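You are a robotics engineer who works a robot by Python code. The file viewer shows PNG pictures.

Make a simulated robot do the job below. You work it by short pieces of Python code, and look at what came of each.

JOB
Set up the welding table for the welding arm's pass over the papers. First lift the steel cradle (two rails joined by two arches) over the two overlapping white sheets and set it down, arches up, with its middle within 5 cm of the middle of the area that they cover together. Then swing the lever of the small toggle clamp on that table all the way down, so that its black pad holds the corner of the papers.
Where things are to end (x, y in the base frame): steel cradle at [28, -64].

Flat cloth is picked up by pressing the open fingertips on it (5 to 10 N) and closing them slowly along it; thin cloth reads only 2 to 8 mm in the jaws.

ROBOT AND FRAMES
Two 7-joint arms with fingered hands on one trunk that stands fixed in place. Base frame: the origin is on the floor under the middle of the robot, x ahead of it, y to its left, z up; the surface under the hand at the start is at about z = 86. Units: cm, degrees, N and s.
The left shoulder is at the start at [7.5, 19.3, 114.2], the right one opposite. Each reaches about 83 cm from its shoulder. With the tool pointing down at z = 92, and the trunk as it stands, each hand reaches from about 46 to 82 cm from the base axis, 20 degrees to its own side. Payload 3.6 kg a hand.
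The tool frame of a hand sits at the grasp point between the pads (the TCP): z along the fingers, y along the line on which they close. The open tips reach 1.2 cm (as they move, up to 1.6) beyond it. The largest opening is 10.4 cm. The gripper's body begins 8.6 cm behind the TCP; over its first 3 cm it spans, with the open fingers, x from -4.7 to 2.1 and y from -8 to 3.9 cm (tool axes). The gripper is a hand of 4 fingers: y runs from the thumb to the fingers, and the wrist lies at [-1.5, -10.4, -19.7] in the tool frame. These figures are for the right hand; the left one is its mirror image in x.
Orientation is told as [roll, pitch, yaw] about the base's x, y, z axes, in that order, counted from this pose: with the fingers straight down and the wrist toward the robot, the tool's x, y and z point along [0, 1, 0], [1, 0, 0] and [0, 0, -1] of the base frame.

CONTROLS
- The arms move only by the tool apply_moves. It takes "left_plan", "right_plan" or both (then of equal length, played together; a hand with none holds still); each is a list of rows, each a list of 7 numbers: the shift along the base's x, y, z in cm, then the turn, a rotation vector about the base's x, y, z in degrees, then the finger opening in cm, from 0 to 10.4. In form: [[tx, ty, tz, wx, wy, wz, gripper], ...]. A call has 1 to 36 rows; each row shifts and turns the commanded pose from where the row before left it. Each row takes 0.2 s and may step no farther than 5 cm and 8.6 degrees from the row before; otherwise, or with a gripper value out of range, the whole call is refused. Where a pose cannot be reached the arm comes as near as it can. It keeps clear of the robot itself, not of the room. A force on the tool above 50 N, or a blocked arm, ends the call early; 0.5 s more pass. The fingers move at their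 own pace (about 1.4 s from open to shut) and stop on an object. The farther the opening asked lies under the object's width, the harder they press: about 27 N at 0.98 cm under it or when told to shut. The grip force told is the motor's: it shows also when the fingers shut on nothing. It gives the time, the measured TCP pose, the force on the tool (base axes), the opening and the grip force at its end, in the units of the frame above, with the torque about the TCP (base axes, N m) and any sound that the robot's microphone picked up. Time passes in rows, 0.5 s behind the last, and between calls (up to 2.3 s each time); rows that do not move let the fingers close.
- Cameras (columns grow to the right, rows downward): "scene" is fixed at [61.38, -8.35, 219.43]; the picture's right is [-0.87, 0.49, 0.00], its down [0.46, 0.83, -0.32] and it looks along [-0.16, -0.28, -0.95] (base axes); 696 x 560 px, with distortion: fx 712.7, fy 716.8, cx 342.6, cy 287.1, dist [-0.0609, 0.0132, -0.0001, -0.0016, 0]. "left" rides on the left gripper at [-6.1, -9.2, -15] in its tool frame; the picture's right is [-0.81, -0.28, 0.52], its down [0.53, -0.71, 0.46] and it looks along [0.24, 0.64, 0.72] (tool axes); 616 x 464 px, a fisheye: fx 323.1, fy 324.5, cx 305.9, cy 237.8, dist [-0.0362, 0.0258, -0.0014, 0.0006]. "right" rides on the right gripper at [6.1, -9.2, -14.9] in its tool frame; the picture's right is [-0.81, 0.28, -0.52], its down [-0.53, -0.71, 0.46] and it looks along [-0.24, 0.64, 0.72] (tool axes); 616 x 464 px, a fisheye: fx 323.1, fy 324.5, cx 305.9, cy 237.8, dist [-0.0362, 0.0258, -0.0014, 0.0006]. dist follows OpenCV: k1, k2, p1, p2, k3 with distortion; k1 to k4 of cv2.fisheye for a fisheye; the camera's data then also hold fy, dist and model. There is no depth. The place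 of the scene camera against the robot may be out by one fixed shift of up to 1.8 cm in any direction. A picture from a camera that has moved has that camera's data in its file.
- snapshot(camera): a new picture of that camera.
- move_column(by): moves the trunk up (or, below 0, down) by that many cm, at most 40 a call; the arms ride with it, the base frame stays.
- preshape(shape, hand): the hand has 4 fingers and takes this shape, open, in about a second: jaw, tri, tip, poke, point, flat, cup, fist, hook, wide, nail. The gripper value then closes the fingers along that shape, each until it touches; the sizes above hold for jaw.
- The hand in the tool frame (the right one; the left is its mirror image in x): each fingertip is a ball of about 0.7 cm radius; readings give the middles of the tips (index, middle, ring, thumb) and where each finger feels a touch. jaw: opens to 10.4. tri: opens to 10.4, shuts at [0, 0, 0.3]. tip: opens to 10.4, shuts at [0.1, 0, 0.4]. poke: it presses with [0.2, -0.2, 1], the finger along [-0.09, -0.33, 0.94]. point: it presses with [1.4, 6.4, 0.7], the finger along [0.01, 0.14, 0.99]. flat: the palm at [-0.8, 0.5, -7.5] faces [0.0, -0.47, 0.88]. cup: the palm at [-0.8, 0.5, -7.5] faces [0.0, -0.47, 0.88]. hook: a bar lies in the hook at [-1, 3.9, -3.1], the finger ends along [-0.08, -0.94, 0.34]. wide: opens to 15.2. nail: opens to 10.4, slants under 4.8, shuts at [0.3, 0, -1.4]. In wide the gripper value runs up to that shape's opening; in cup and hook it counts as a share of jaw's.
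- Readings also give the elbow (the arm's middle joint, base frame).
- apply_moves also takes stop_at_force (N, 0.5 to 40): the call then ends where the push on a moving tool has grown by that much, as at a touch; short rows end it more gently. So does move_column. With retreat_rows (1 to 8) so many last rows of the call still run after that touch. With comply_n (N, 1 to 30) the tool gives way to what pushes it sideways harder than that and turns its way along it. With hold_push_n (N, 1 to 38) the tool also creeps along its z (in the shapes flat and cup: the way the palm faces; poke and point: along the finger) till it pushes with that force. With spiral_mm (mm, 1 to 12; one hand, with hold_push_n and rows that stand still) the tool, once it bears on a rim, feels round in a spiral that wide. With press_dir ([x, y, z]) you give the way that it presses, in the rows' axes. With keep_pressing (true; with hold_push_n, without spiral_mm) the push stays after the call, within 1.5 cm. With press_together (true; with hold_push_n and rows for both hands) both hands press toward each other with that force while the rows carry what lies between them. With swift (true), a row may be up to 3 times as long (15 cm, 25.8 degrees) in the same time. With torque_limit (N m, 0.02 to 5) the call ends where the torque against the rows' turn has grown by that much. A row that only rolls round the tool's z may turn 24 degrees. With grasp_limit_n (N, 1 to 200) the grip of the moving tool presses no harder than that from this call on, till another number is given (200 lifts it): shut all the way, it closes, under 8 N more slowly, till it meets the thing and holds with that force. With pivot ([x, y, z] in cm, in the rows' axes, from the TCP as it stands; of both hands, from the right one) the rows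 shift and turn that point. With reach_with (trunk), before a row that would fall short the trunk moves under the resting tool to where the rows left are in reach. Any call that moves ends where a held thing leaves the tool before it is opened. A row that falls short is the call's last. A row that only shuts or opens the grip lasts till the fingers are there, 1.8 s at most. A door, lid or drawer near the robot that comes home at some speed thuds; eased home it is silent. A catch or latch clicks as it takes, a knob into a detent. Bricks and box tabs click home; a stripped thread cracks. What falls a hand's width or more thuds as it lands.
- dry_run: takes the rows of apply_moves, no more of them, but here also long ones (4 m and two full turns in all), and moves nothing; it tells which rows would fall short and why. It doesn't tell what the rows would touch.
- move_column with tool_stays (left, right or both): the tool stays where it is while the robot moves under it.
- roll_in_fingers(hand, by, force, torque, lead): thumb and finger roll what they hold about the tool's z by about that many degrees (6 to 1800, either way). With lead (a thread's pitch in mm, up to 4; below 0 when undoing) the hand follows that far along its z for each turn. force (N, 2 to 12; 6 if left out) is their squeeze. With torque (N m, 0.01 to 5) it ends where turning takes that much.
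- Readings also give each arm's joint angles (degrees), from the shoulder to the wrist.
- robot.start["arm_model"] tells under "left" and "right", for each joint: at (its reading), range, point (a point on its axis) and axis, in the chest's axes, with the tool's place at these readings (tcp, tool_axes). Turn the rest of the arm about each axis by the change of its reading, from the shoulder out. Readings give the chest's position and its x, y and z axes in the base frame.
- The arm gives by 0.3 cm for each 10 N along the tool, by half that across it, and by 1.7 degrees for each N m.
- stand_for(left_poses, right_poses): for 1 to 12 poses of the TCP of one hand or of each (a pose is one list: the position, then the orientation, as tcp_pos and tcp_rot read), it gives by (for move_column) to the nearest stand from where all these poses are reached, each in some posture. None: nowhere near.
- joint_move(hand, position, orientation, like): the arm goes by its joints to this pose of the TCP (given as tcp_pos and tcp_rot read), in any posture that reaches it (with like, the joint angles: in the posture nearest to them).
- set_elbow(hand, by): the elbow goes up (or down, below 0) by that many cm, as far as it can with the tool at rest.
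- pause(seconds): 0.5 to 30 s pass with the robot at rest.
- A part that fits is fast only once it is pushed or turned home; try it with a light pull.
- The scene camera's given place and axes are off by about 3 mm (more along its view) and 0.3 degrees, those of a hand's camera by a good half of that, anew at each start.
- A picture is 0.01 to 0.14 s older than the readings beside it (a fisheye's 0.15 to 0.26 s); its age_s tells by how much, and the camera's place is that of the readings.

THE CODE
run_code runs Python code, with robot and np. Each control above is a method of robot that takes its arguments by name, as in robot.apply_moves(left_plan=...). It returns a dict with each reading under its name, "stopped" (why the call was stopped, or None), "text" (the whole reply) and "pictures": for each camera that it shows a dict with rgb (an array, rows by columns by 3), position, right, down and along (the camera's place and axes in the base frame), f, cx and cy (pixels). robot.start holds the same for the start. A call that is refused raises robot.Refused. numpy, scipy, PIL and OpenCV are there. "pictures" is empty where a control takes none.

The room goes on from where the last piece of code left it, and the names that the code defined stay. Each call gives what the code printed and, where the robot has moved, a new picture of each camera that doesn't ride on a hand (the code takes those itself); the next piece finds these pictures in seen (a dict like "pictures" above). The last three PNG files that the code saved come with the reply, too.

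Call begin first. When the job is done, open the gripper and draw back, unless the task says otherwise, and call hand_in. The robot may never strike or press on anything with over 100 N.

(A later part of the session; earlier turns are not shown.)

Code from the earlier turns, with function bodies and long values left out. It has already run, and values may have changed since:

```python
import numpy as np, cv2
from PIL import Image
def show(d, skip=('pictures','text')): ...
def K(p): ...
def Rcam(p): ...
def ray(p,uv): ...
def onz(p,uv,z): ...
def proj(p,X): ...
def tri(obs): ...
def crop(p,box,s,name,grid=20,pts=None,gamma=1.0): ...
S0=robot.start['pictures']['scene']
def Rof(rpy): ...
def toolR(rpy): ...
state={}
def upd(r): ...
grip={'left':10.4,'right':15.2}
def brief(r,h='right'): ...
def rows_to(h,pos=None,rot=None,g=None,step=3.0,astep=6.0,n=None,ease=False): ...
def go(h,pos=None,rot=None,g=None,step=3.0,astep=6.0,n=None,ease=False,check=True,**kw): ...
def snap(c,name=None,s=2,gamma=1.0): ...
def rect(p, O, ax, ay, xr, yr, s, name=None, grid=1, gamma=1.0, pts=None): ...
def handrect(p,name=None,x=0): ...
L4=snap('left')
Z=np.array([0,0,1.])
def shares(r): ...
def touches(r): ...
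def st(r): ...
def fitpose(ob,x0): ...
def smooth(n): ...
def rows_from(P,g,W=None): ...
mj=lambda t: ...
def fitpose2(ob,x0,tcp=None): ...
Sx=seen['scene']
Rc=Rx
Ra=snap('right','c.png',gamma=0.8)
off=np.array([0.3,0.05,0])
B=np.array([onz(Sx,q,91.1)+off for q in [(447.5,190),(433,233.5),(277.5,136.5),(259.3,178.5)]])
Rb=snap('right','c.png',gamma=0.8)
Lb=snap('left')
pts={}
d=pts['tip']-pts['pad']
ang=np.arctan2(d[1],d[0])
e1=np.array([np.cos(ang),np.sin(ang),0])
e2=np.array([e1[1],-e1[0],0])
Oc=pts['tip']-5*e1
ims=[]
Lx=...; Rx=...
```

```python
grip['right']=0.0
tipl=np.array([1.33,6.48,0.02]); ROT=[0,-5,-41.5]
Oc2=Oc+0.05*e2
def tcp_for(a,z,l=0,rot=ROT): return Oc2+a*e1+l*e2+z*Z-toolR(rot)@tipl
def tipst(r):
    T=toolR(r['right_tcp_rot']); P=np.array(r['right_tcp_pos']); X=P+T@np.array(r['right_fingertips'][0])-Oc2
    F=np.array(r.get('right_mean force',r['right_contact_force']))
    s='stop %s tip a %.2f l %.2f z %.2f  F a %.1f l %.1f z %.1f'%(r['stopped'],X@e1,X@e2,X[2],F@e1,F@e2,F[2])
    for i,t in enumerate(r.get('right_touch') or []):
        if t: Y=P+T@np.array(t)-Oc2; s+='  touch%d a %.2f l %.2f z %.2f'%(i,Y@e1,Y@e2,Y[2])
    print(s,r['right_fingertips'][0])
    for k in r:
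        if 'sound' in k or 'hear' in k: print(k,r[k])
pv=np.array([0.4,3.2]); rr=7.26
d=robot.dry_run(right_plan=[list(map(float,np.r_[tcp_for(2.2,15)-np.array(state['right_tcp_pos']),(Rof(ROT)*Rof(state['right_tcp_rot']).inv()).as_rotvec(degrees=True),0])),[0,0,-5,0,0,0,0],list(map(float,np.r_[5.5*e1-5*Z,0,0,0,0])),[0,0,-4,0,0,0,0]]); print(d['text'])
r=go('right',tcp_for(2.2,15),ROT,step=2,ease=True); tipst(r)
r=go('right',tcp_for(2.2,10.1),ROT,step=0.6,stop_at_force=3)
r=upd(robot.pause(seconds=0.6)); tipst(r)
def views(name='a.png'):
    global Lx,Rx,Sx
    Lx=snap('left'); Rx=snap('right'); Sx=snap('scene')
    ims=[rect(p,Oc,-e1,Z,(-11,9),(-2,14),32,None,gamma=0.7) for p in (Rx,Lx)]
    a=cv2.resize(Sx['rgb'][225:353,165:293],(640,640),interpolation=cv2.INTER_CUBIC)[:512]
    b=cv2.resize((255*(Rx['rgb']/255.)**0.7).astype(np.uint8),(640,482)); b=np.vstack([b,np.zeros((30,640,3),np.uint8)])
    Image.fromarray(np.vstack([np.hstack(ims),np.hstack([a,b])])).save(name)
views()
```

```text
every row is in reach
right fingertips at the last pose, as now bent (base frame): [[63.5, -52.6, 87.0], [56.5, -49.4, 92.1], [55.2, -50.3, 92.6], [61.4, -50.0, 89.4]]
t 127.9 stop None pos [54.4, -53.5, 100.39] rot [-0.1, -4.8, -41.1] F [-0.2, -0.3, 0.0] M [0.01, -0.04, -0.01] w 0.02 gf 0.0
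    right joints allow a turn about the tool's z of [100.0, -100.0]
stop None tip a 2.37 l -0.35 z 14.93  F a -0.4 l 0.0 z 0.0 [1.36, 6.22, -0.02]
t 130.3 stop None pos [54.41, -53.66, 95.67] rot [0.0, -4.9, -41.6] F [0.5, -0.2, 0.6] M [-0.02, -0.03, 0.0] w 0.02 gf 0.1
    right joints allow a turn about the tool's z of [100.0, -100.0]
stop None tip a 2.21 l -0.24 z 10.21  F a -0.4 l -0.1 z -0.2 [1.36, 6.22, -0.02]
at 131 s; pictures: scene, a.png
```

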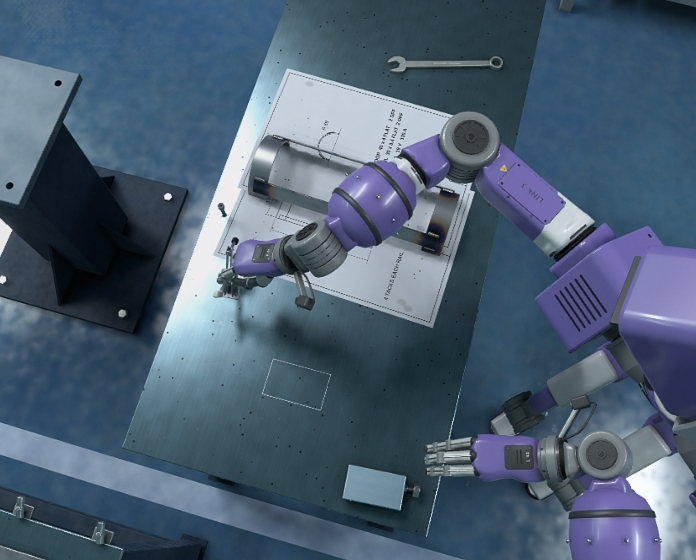

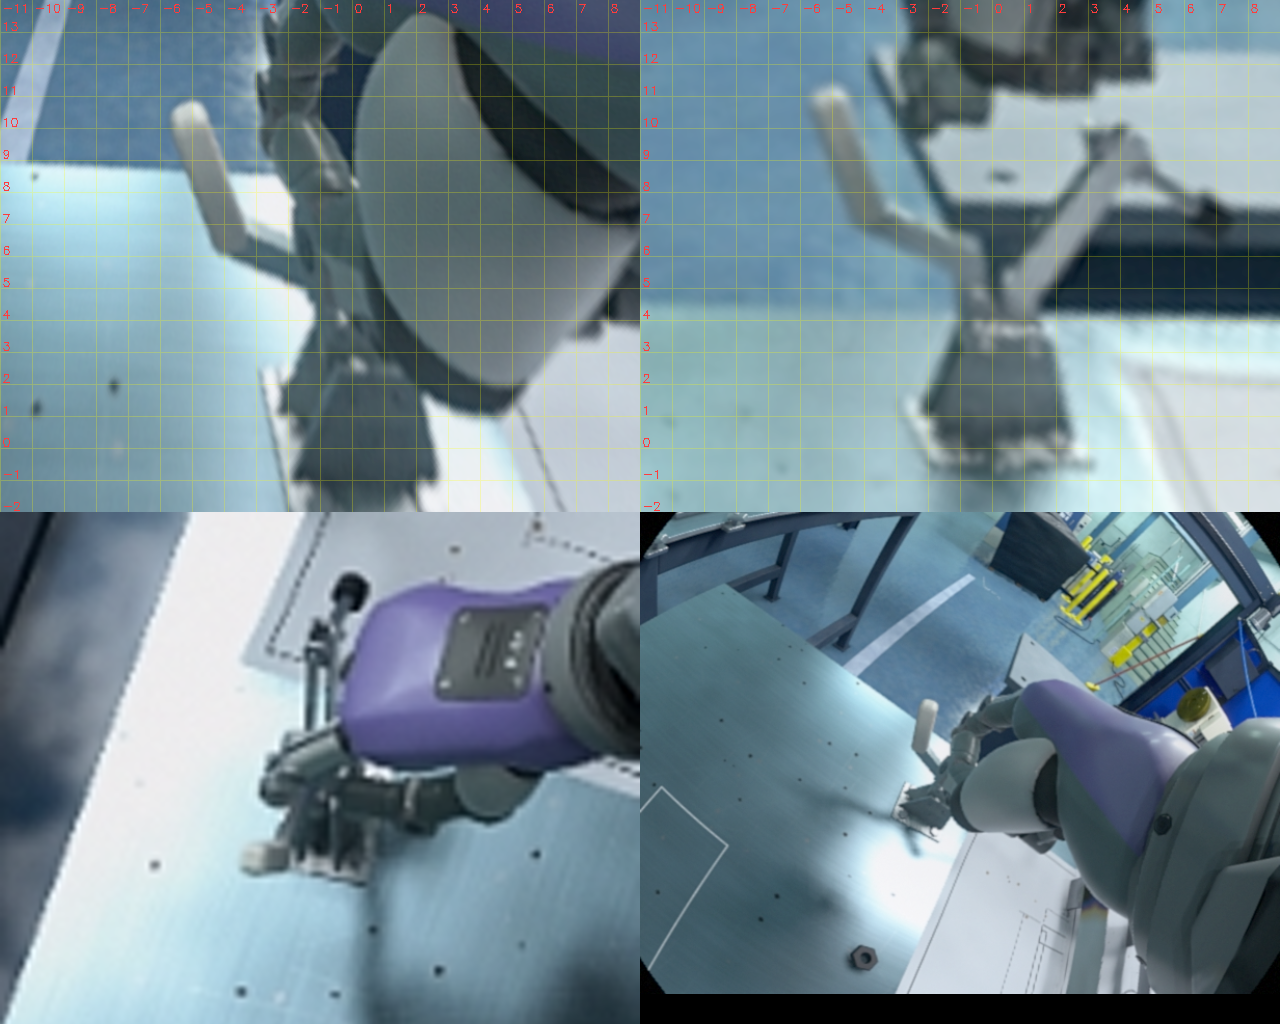

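```python
tipl=np.array([1.36,6.22,-0.02]); lat=-0.08
def arc(deg,rad=None):
    rad=rr if rad is None else rad
    return pv+rad*np.array([np.cos(np.radians(deg)),np.sin(np.radians(deg))])
def follow(degs,**kw):
    P=np.array([np.array(state['right_tcp_pos'])]+[tcp_for(*arc(d),lat) for d in degs])
    r=upd(robot.apply_moves(right_plan=rows_from(P,0)+[[0,0,0,0,0,0,0]]*3,**kw)); tipst(r); return r
r=follow([72,69,66,63,60,57,54],stop_at_force=10)
views()
```

```text
stop None tip a 4.59 l -0.09 z 8.82  F a -1.1 l -0.3 z -0.1  touch0 a 5.06 l -0.11 z 8.59 [1.43, 6.25, 0.03]
at 133 s; pictures: scene, a.png
```

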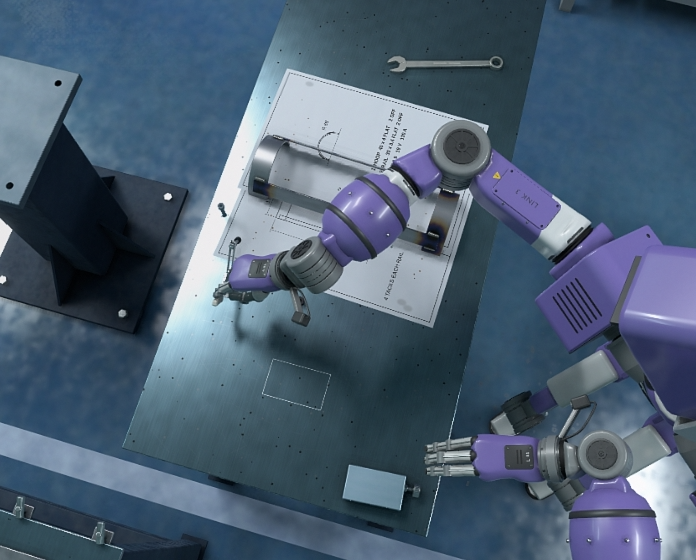

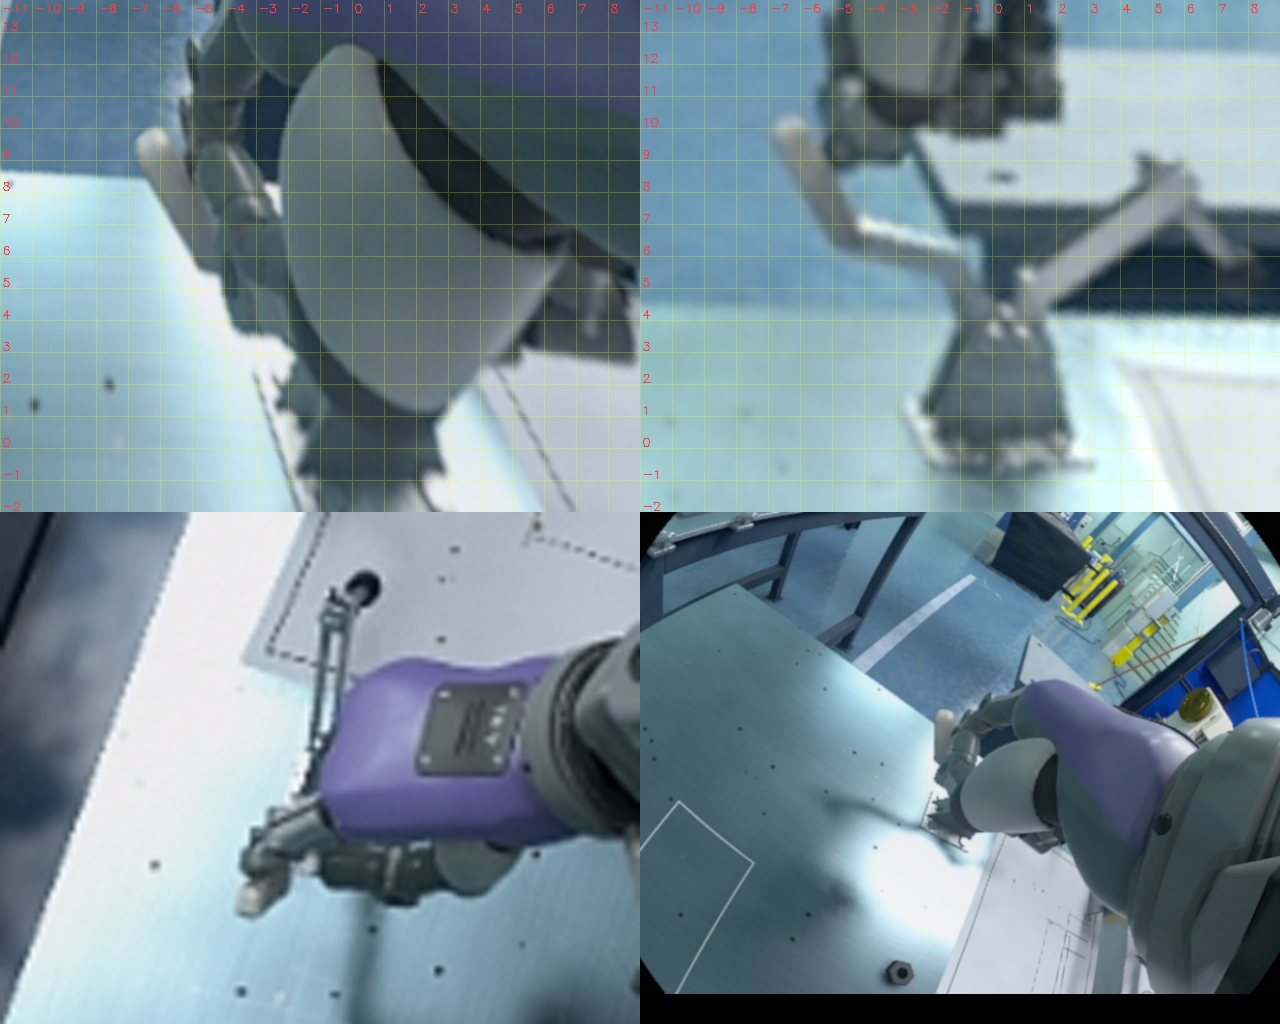

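```python
r=follow([51,48,45,42,39,36,33,30],stop_at_force=10)
views()
```

```text
stop None tip a 6.67 l 0.03 z 6.86  F a -1.1 l -0.1 z 0.6  touch0 a 6.86 l 0.02 z 6.41 [1.43, 6.25, 0.03]
at 136 s; pictures: scene, a.png
```

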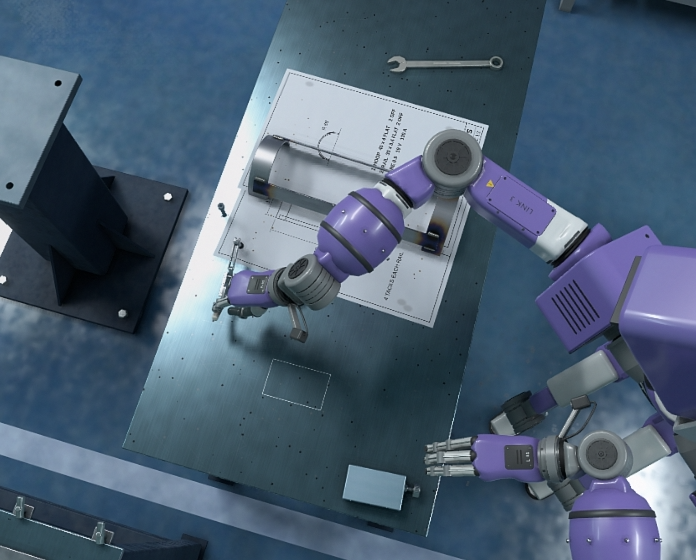

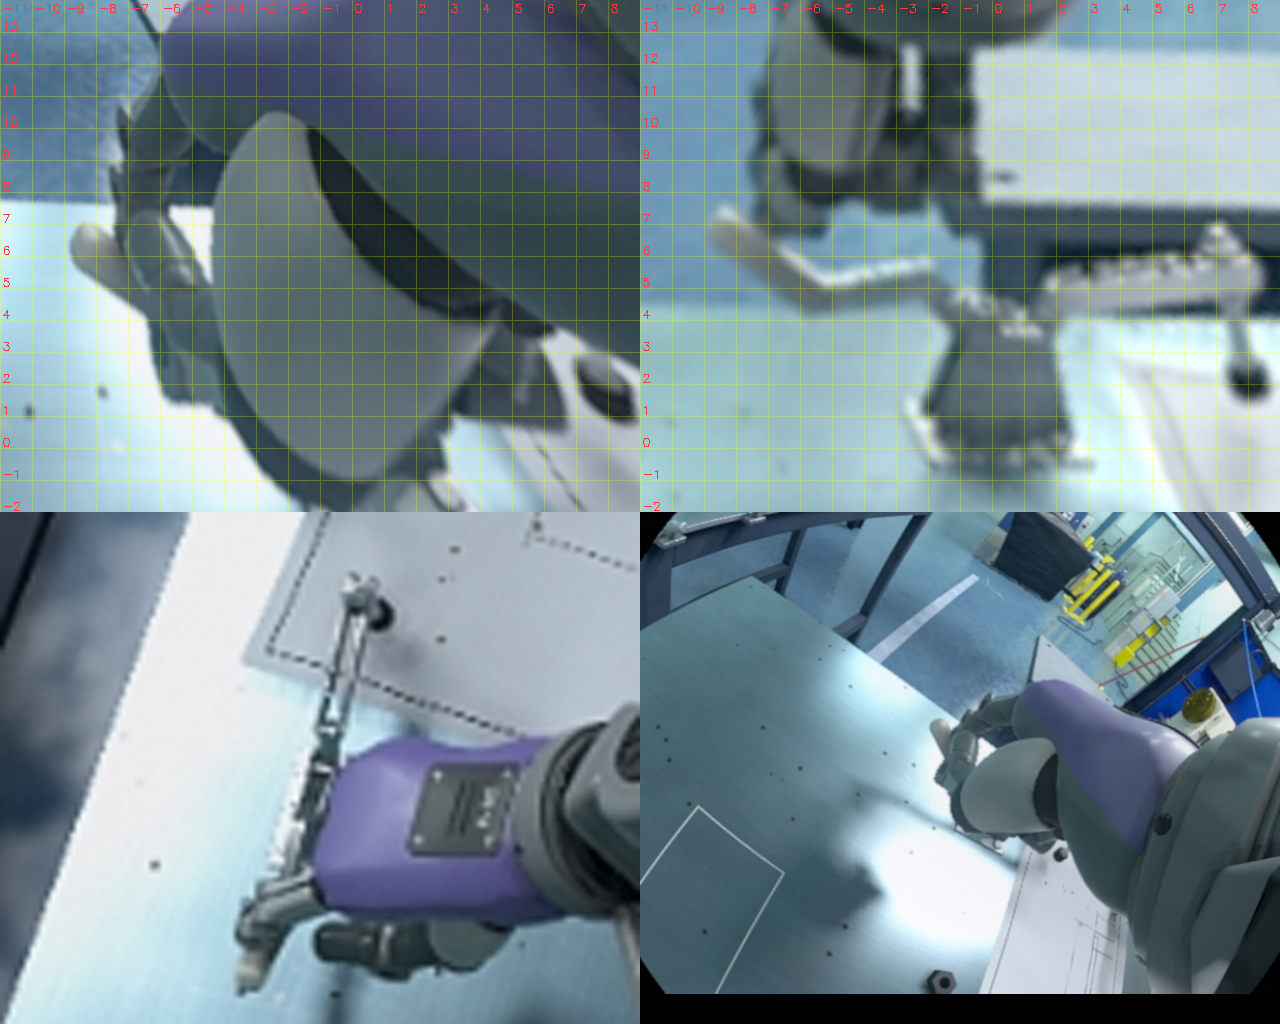

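```python
rr=7.45; lat=-0.03
for ds in ([27,24,22],[20,18,16],[14,12,10]):
    r=follow(ds,stop_at_force=15)
    if r['stopped']: break
views()
```

```text
stop None tip a 7.52 l 0.03 z 5.89  F a -0.4 l -0.1 z 0.7  touch0 a 7.80 l -0.03 z 5.38 [1.43, 6.25, 0.03]
stop None tip a 7.56 l -0.05 z 5.19  F a -0.5 l -0.3 z 1.2  touch0 a 7.77 l -0.09 z 4.76 [1.43, 6.25, 0.03]
stop None tip a 7.72 l -0.12 z 4.44  F a -0.5 l -0.2 z 1.5  touch0 a 7.71 l -0.06 z 3.87 [1.45, 6.18, 0.03]
at 140 s; pictures: scene, a.png
```

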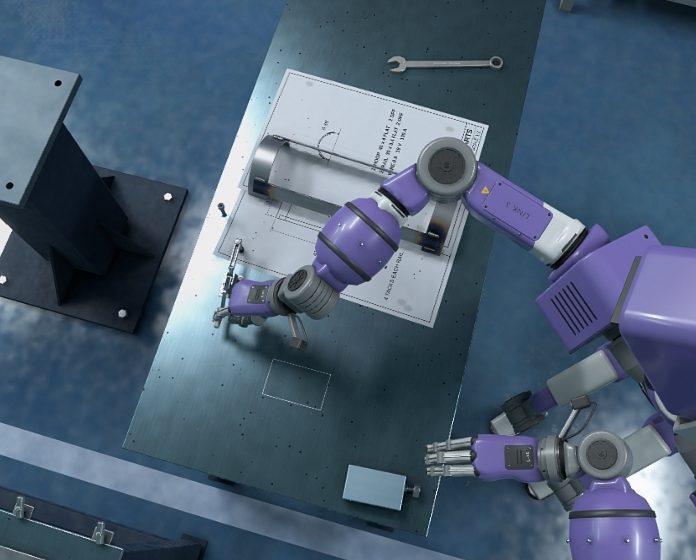

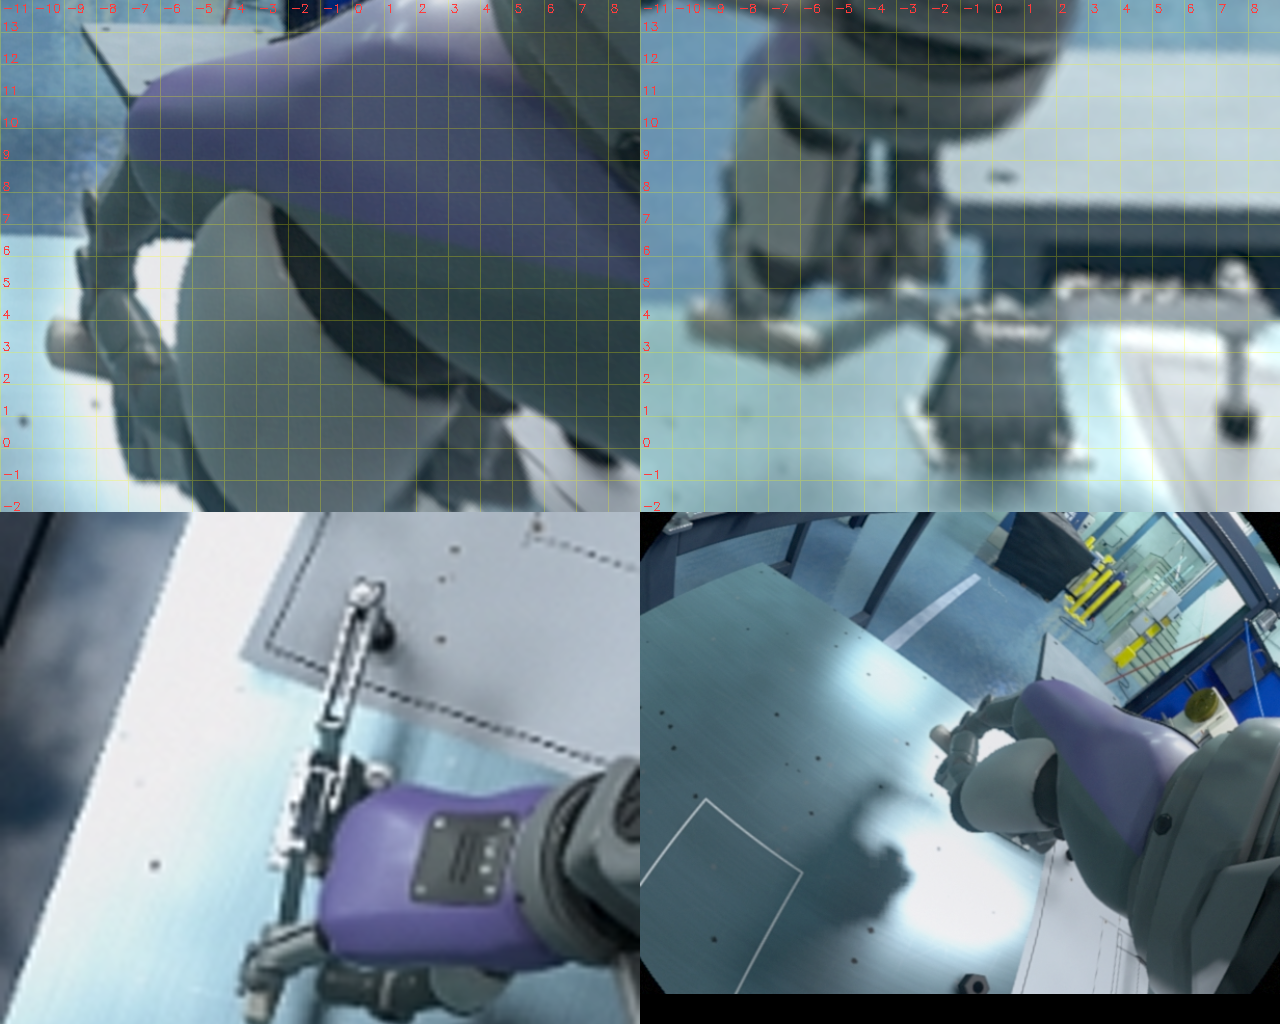

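```python
for i in range(10):
    r=upd(robot.apply_moves(right_plan=[[0,0,-0.1,0,0,0,0]]*2+[[0,0,0,0,0,0,0]]*3,stop_at_force=15)); tipst(r)
    ex=[k for k in r if k not in robot.start and k not in('text','pictures','left_mean force','right_mean force','right_touch') and 'joints allow' not in k]
    for k in ex: print('   ',k,r[k])
    if r['stopped'] or r.get('right_mean force',r['right_contact_force'])[2]>11: break
views()
```

```text
stop None tip a 7.58 l -0.05 z 4.34  F a -0.8 l -0.8 z 3.0  touch0 a 7.73 l -0.11 z 3.81 [1.32, 6.31, -0.02]
stop None tip a 7.70 l 0.01 z 4.20  F a -0.8 l -0.6 z 3.8  touch0 a 7.88 l -0.02 z 3.76 [1.33, 6.33, 0.01]
stop None tip a 7.71 l 0.05 z 4.29  F a -1.7 l -1.3 z 5.9  touch0 a 7.81 l -0.06 z 3.81 [1.37, 6.35, -0.04]
stop None tip a 7.78 l 0.12 z 4.14  F a -1.9 l -1.5 z 7.4  touch0 a 7.87 l -0.00 z 3.63 [1.37, 6.35, -0.04]
stop None tip a 7.74 l 0.14 z 4.14  F a -2.8 l -1.5 z 8.4  touch0 a 7.88 l -0.01 z 3.66 [1.37, 6.35, -0.04]
stop None tip a 7.78 l 0.20 z 4.06  F a -2.3 l -2.6 z 10.5  touch0 a 7.93 l 0.10 z 3.60 [1.37, 6.35, -0.04]
stop None tip a 7.64 l 0.13 z 3.98  F a -2.1 l -3.0 z 11.1  touch0 a 7.87 l -0.00 z 3.59 [1.37, 6.35, -0.04]
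at 149 s; pictures: scene, a.png
```

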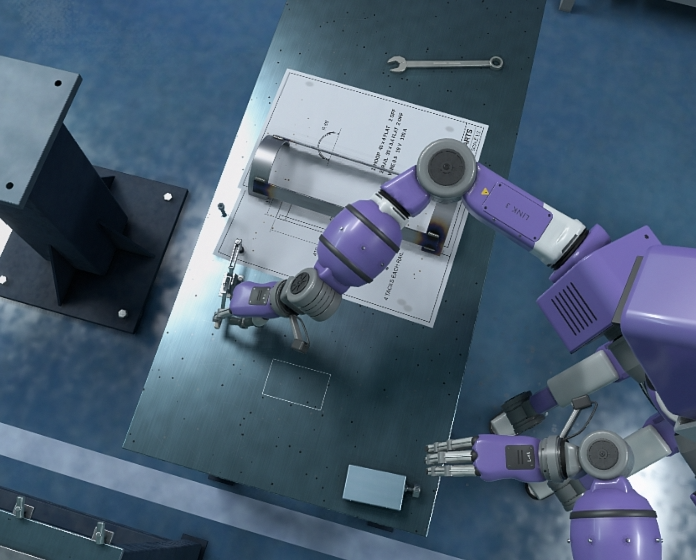

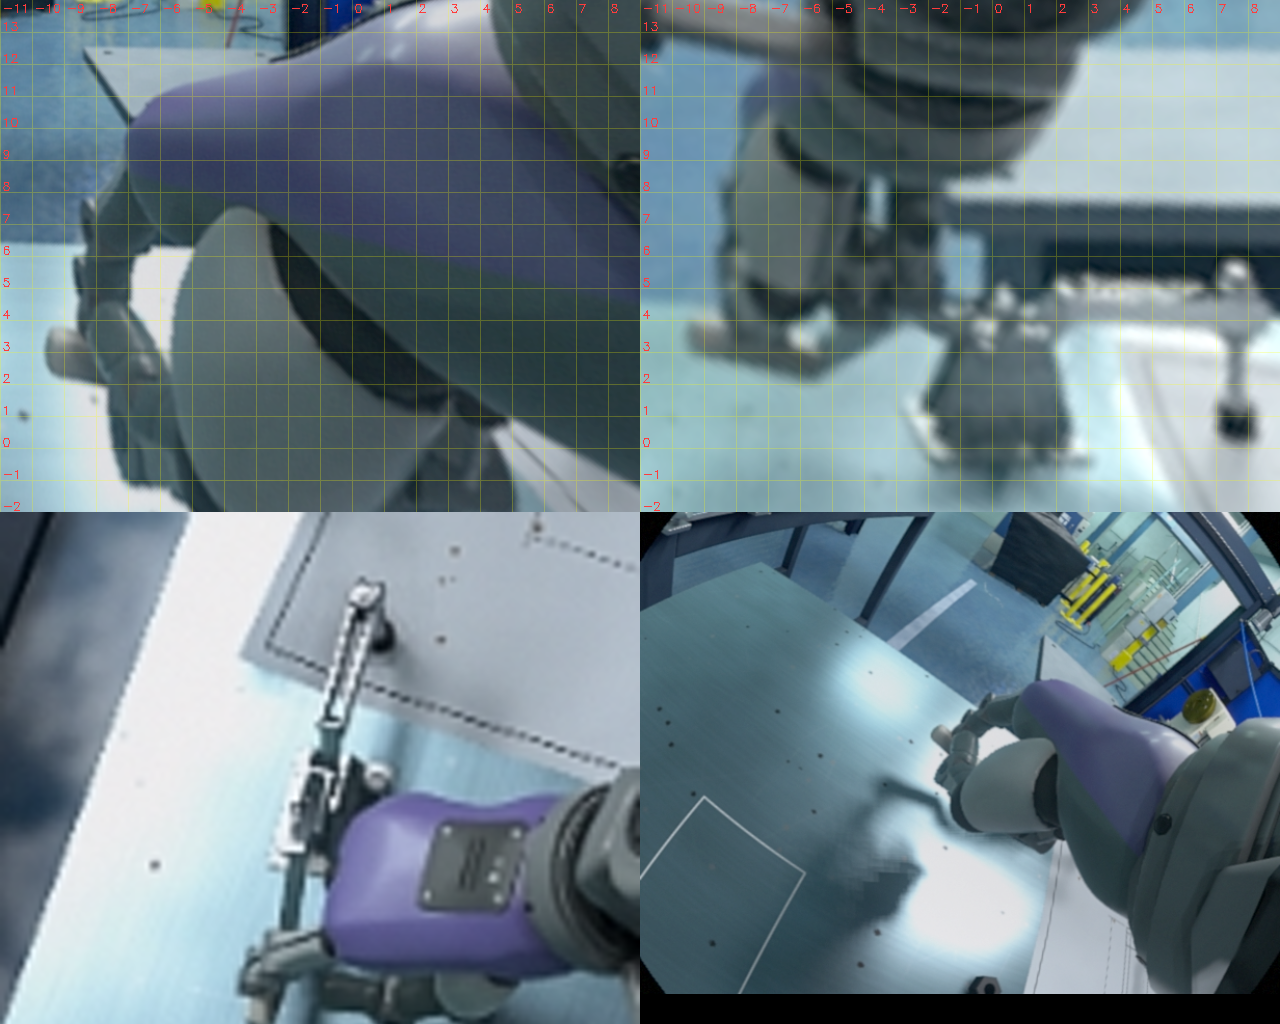

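```python
def press_step(dz=-0.2,dl=-0.06,da=0):
    d=(dz*Z+dl*e2+da*e1)/2
    r=upd(robot.apply_moves(right_plan=[[*map(float,d),0,0,0,0]]*2+[[0,0,0,0,0,0,0]]*3)); tipst(r)
    ex=[k for k in r if k not in robot.start and k not in('text','pictures','left_mean force','right_mean force','right_touch') and 'joints allow' not in k]
    for k in ex: print('   ',k,r[k])
    return r
r=press_step(0,-0.2)
for i in range(7):
    r=press_step()
    if r['stopped'] or r.get('right_mean force',r['right_contact_force'])[2]>19: break
print(r['right_tcp_rot'],r['right_moment'])
views()
```

```text
stop None tip a 7.69 l 0.10 z 4.00  F a -2.4 l -1.4 z 10.4  touch0 a 7.84 l 0.03 z 3.57 [1.37, 6.44, -0.1]
stop None tip a 7.70 l 0.07 z 3.97  F a -2.1 l 0.3 z 11.5  touch0 a 7.82 l 0.04 z 3.55 [1.37, 6.44, -0.1]
stop None tip a 7.91 l -0.06 z 3.62  F a -2.5 l -0.1 z 12.1  touch0 a 7.99 l -0.04 z 3.29 [1.4, 6.3, 0.04]
stop None tip a 7.71 l -1.01 z 2.41  F a -1.2 l 1.0 z 6.5  touch0 a 7.89 l -0.65 z 1.77 [1.43, 5.64, 0.15]
stop None tip a 7.79 l -0.19 z 2.37  F a -0.2 l -0.2 z 0.7  touch0 a 7.80 l -0.17 z 1.77 [1.41, 6.45, -0.03]
stop None tip a 7.90 l -0.48 z 2.36  F a -0.2 l 0.6 z 2.1  touch0 a 7.93 l -0.42 z 1.88 [1.45, 6.3, -0.12]
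stop None tip a 7.79 l -0.60 z 2.24  F a -0.1 l -0.8 z 6.3  touch0 a 7.84 l -0.57 z 1.79 [1.34, 6.17, 0.1]
stop None tip a 7.94 l -0.51 z 2.20  F a -0.3 l -1.4 z 7.2  touch0 a 7.88 l -0.51 z 1.90 [1.43, 6.35, 0.04]
[0.4, -5.9, -41.7] [-0.18, -0.36, -0.02]
at 160 s; pictures: scene, a.png
```

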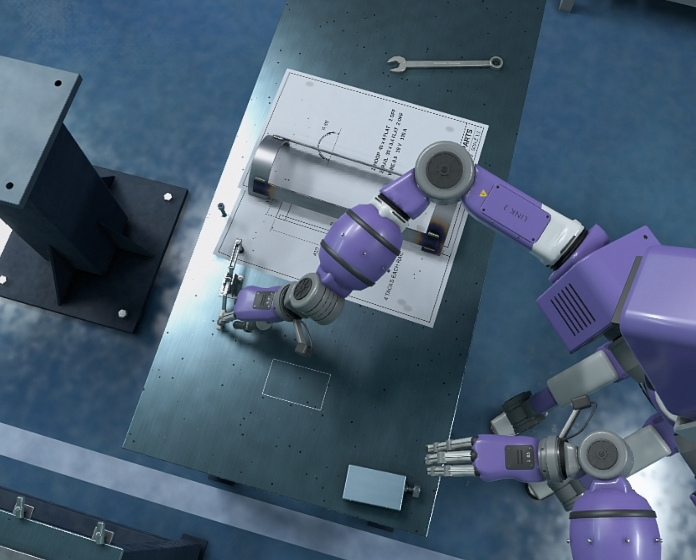

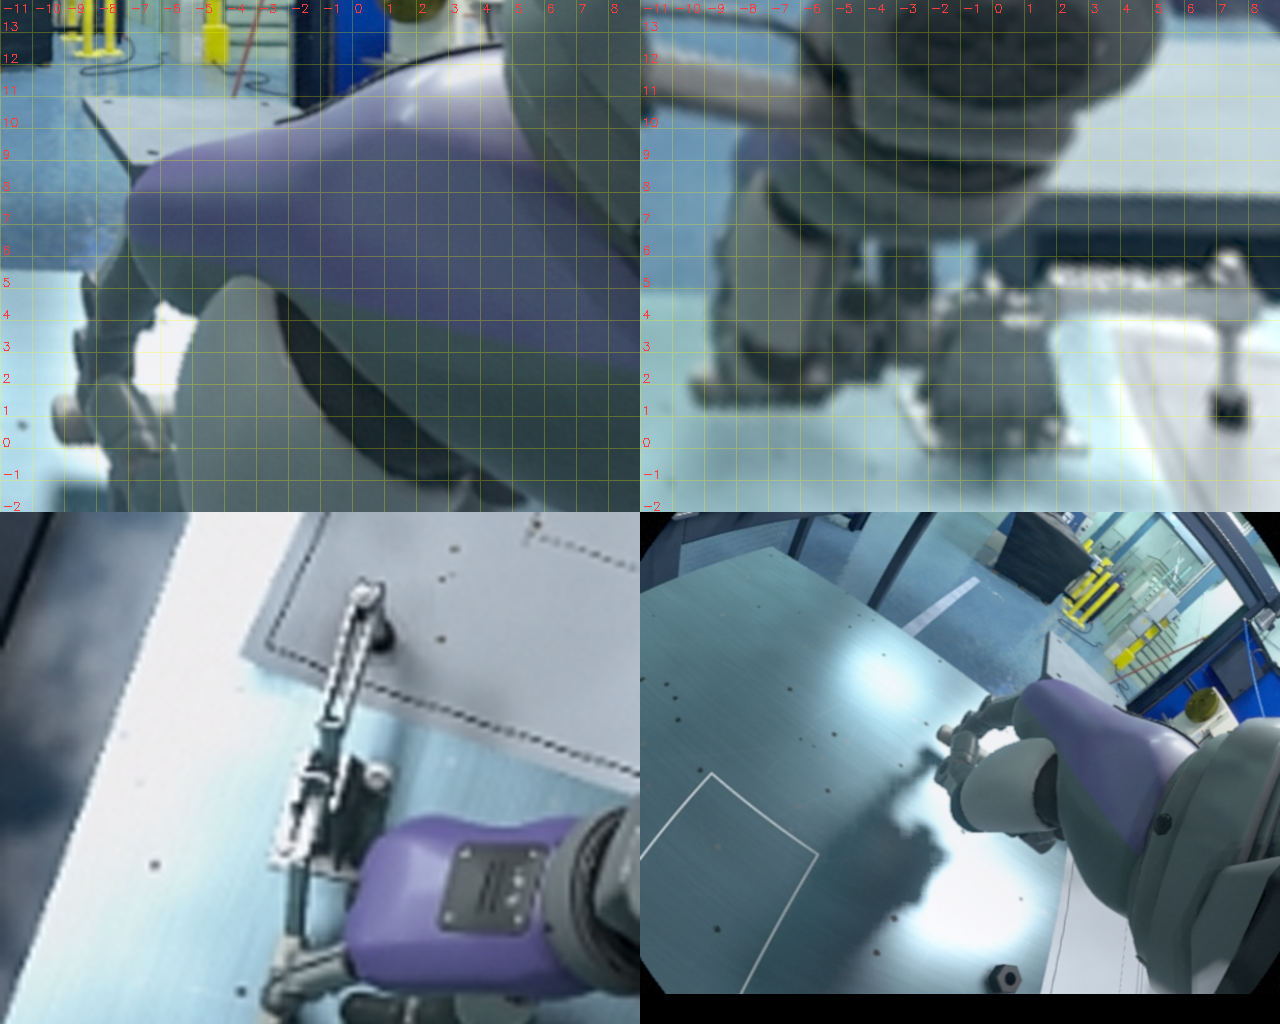

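```python
r=upd(robot.apply_moves(right_plan=[[0,0,0.3,0,0,0,0]]*4+[[0,0,1.2,0,0,0,0]]*9)); tipst(r)
r=go('right',[46,-52,101],[0,-12,-50],step=2.5,astep=5,ease=True)
r=upd(robot.preshape(shape='jaw',hand='right')); grip['right']=10.4
upd(robot.pause(seconds=1.5))
views('a.png')
crop(Rx,(60,150,330,340),5,'b.png',20,gamma=0.8)
```

```text
stop None tip a 7.76 l -0.68 z 13.91  F a 0.4 l 0.2 z -0.2 [1.28, 6.22, -0.03]
t 164.9 stop None pos [46.06, -52.07, 100.97] rot [0.1, -12.1, -49.9] F [0.1, -0.7, 1.0] M [0.01, -0.04, -0.01] w 9.58 gf 0.1
    right joints allow a turn about the tool's z of [110.0, -210.0]
at 168 s; pictures: scene, a.png, b.png
```

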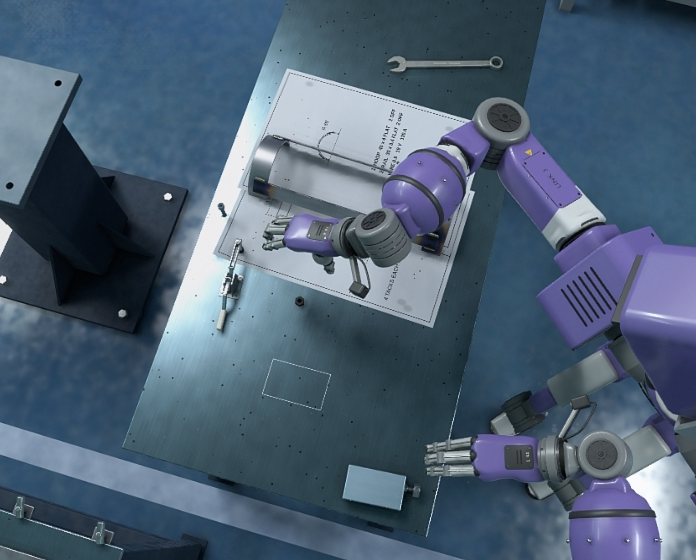

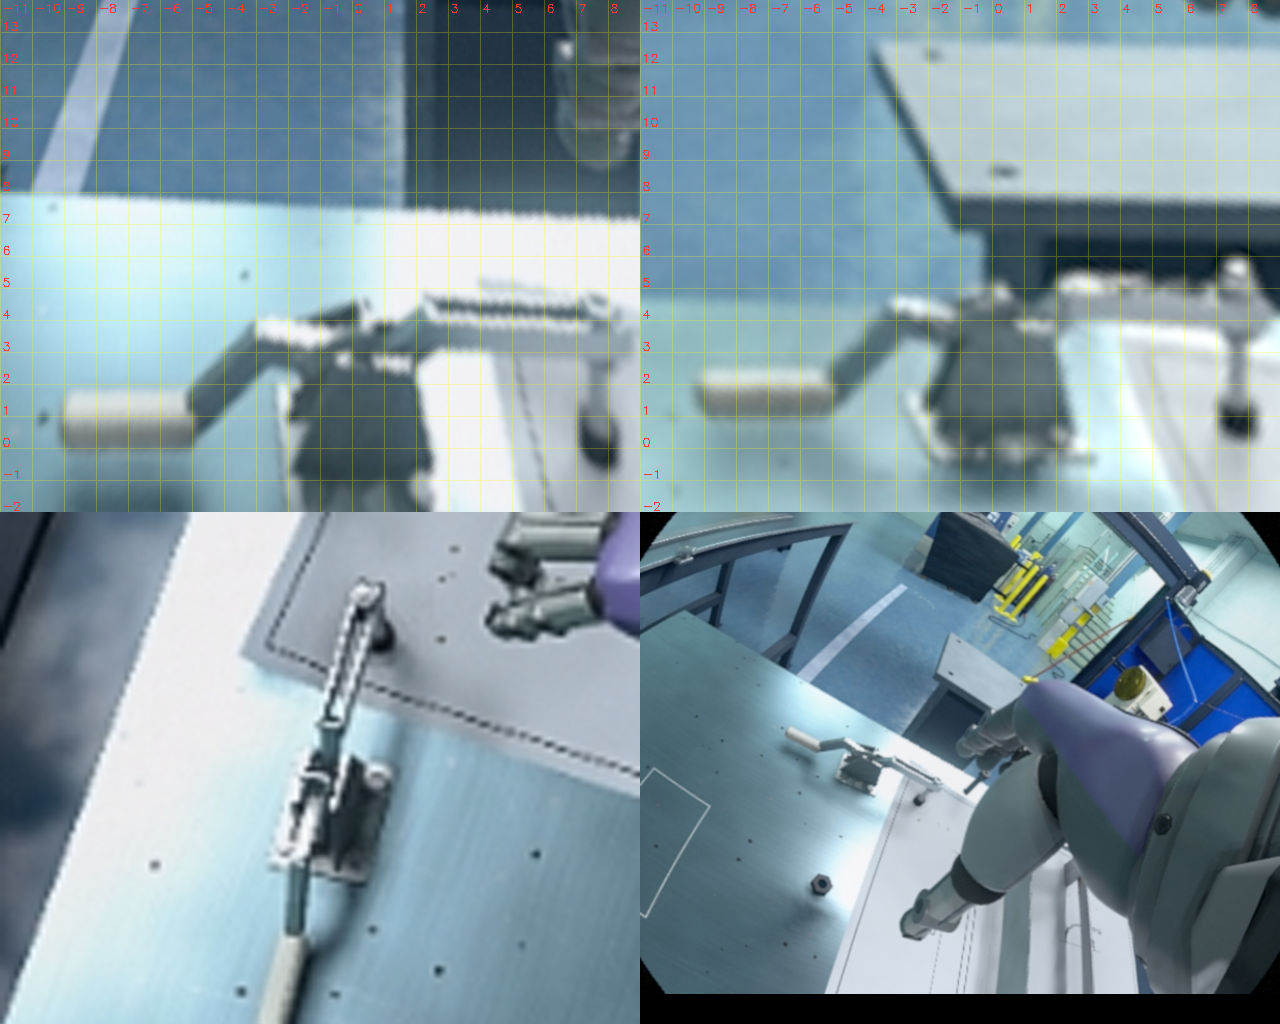

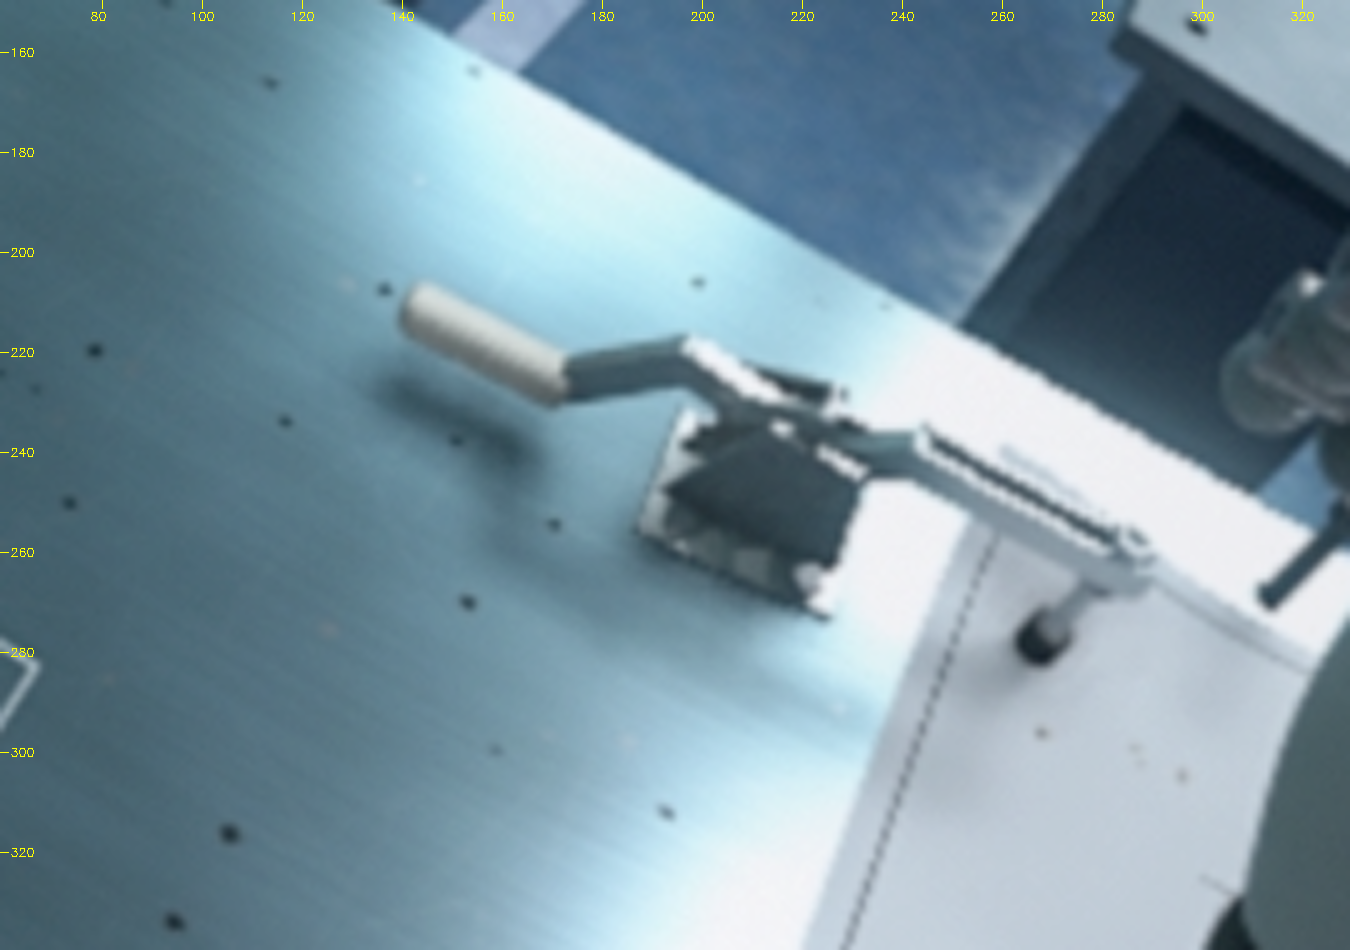

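```python
r=go('left',[41.9,0,116],[0,0,0],step=2.5,astep=5,ease=True)
r=go('right',[44,-47,112],[0,0,-25],step=2.5,astep=5,ease=True)
r=go('right',[42,-24,116],[0,0,0],step=2.5,astep=5,ease=True)
r=upd(robot.pause(seconds=3))
Sf=snap('scene')
B=np.array([onz(Sf,q,91.1)+off for q in [(447.5,190),(433,233.5),(277.5,136.5),(259.3,178.5)]])
Image.fromarray(np.hstack([cv2.resize(p['rgb'][30:540,150:530],None,fx=1.9,fy=1.9,interpolation=cv2.INTER_CUBIC) for p in (S0,Sf)])).save('a.png')
crop(Sf,(190,50,510,350),4,'b.png',20,pts=[(447.5,190),(433,233.5),(277.5,136.5),(259.3,178.5),proj(Sf,np.array([28,-64,86])-off)])
print(B.mean(0))
```

```text
t 172.5 stop None pos [41.87, -0.11, 115.87] rot [0.2, 0.5, 0.1] F [-0.6, -0.2, 0.5] M [-0.03, 0.01, -0.02] w 10.37 gf 0.0
    left joints allow a turn about the tool's z of [180.0, -80.0]
t 174.6 stop None pos [43.93, -46.95, 111.87] rot [0.0, -0.1, -25.1] F [0.3, -0.9, -0.8] M [-0.03, 0.01, -0.03] w 9.57 gf 0.1
    right joints allow a turn about the tool's z of [140.0, -120.0]
t 178.0 stop None pos [42.08, -24.08, 115.95] rot [0.0, -0.2, -0.1] F [0.0, 0.4, -0.6] M [-0.02, 0.0, -0.06] w 9.57 gf 0.1
    right joints allow a turn about the tool's z of [100.0, -160.0]
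[ 27.99 -64.13  91.1 ]
at 181 s; pictures: scene, a.png, b.png
```

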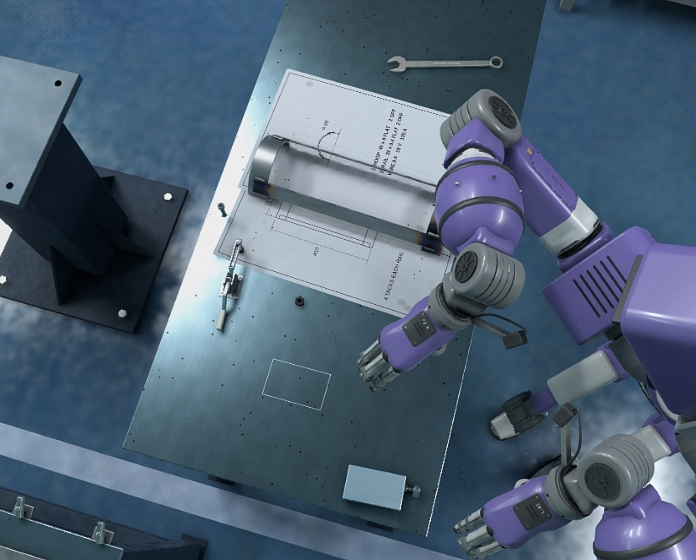

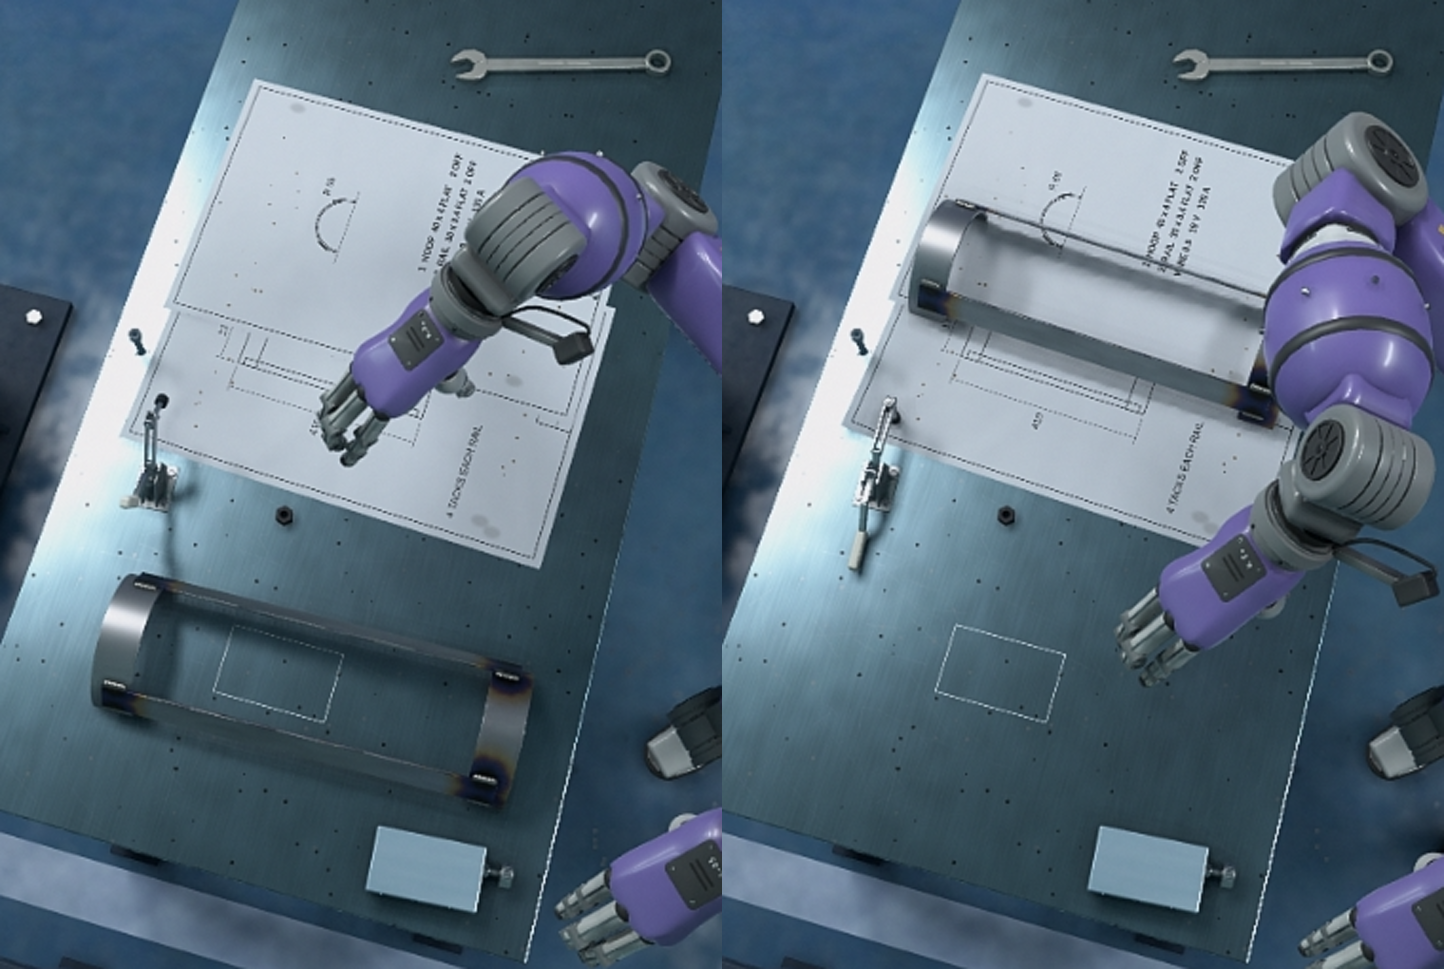

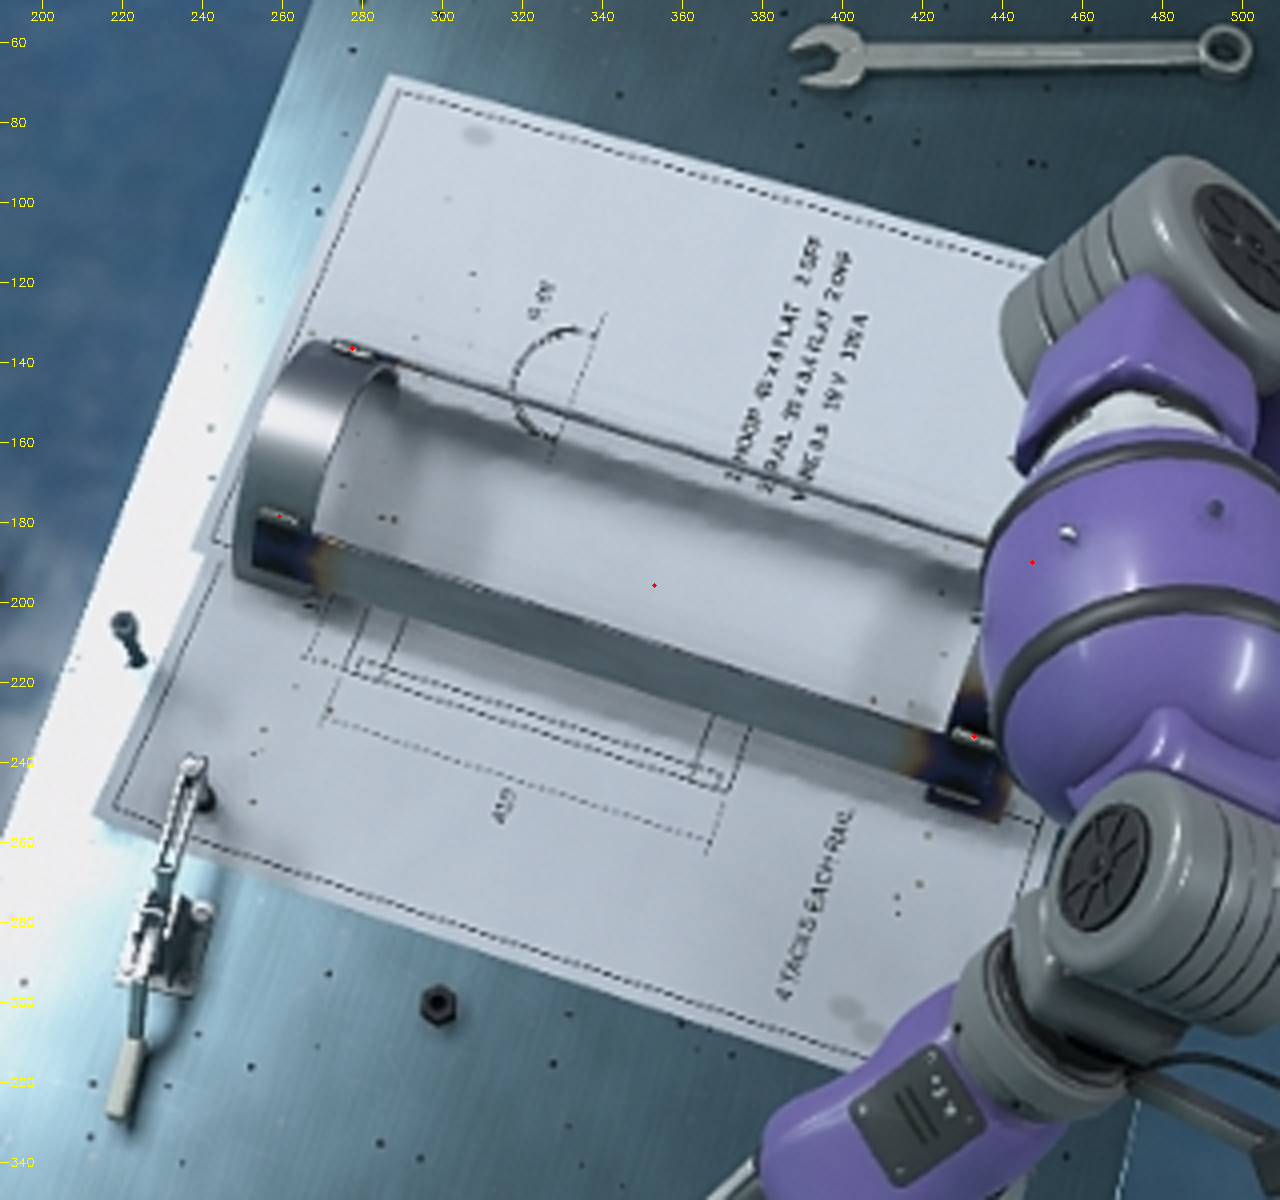

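Request:
hand_in()

```text
Handed in.
```

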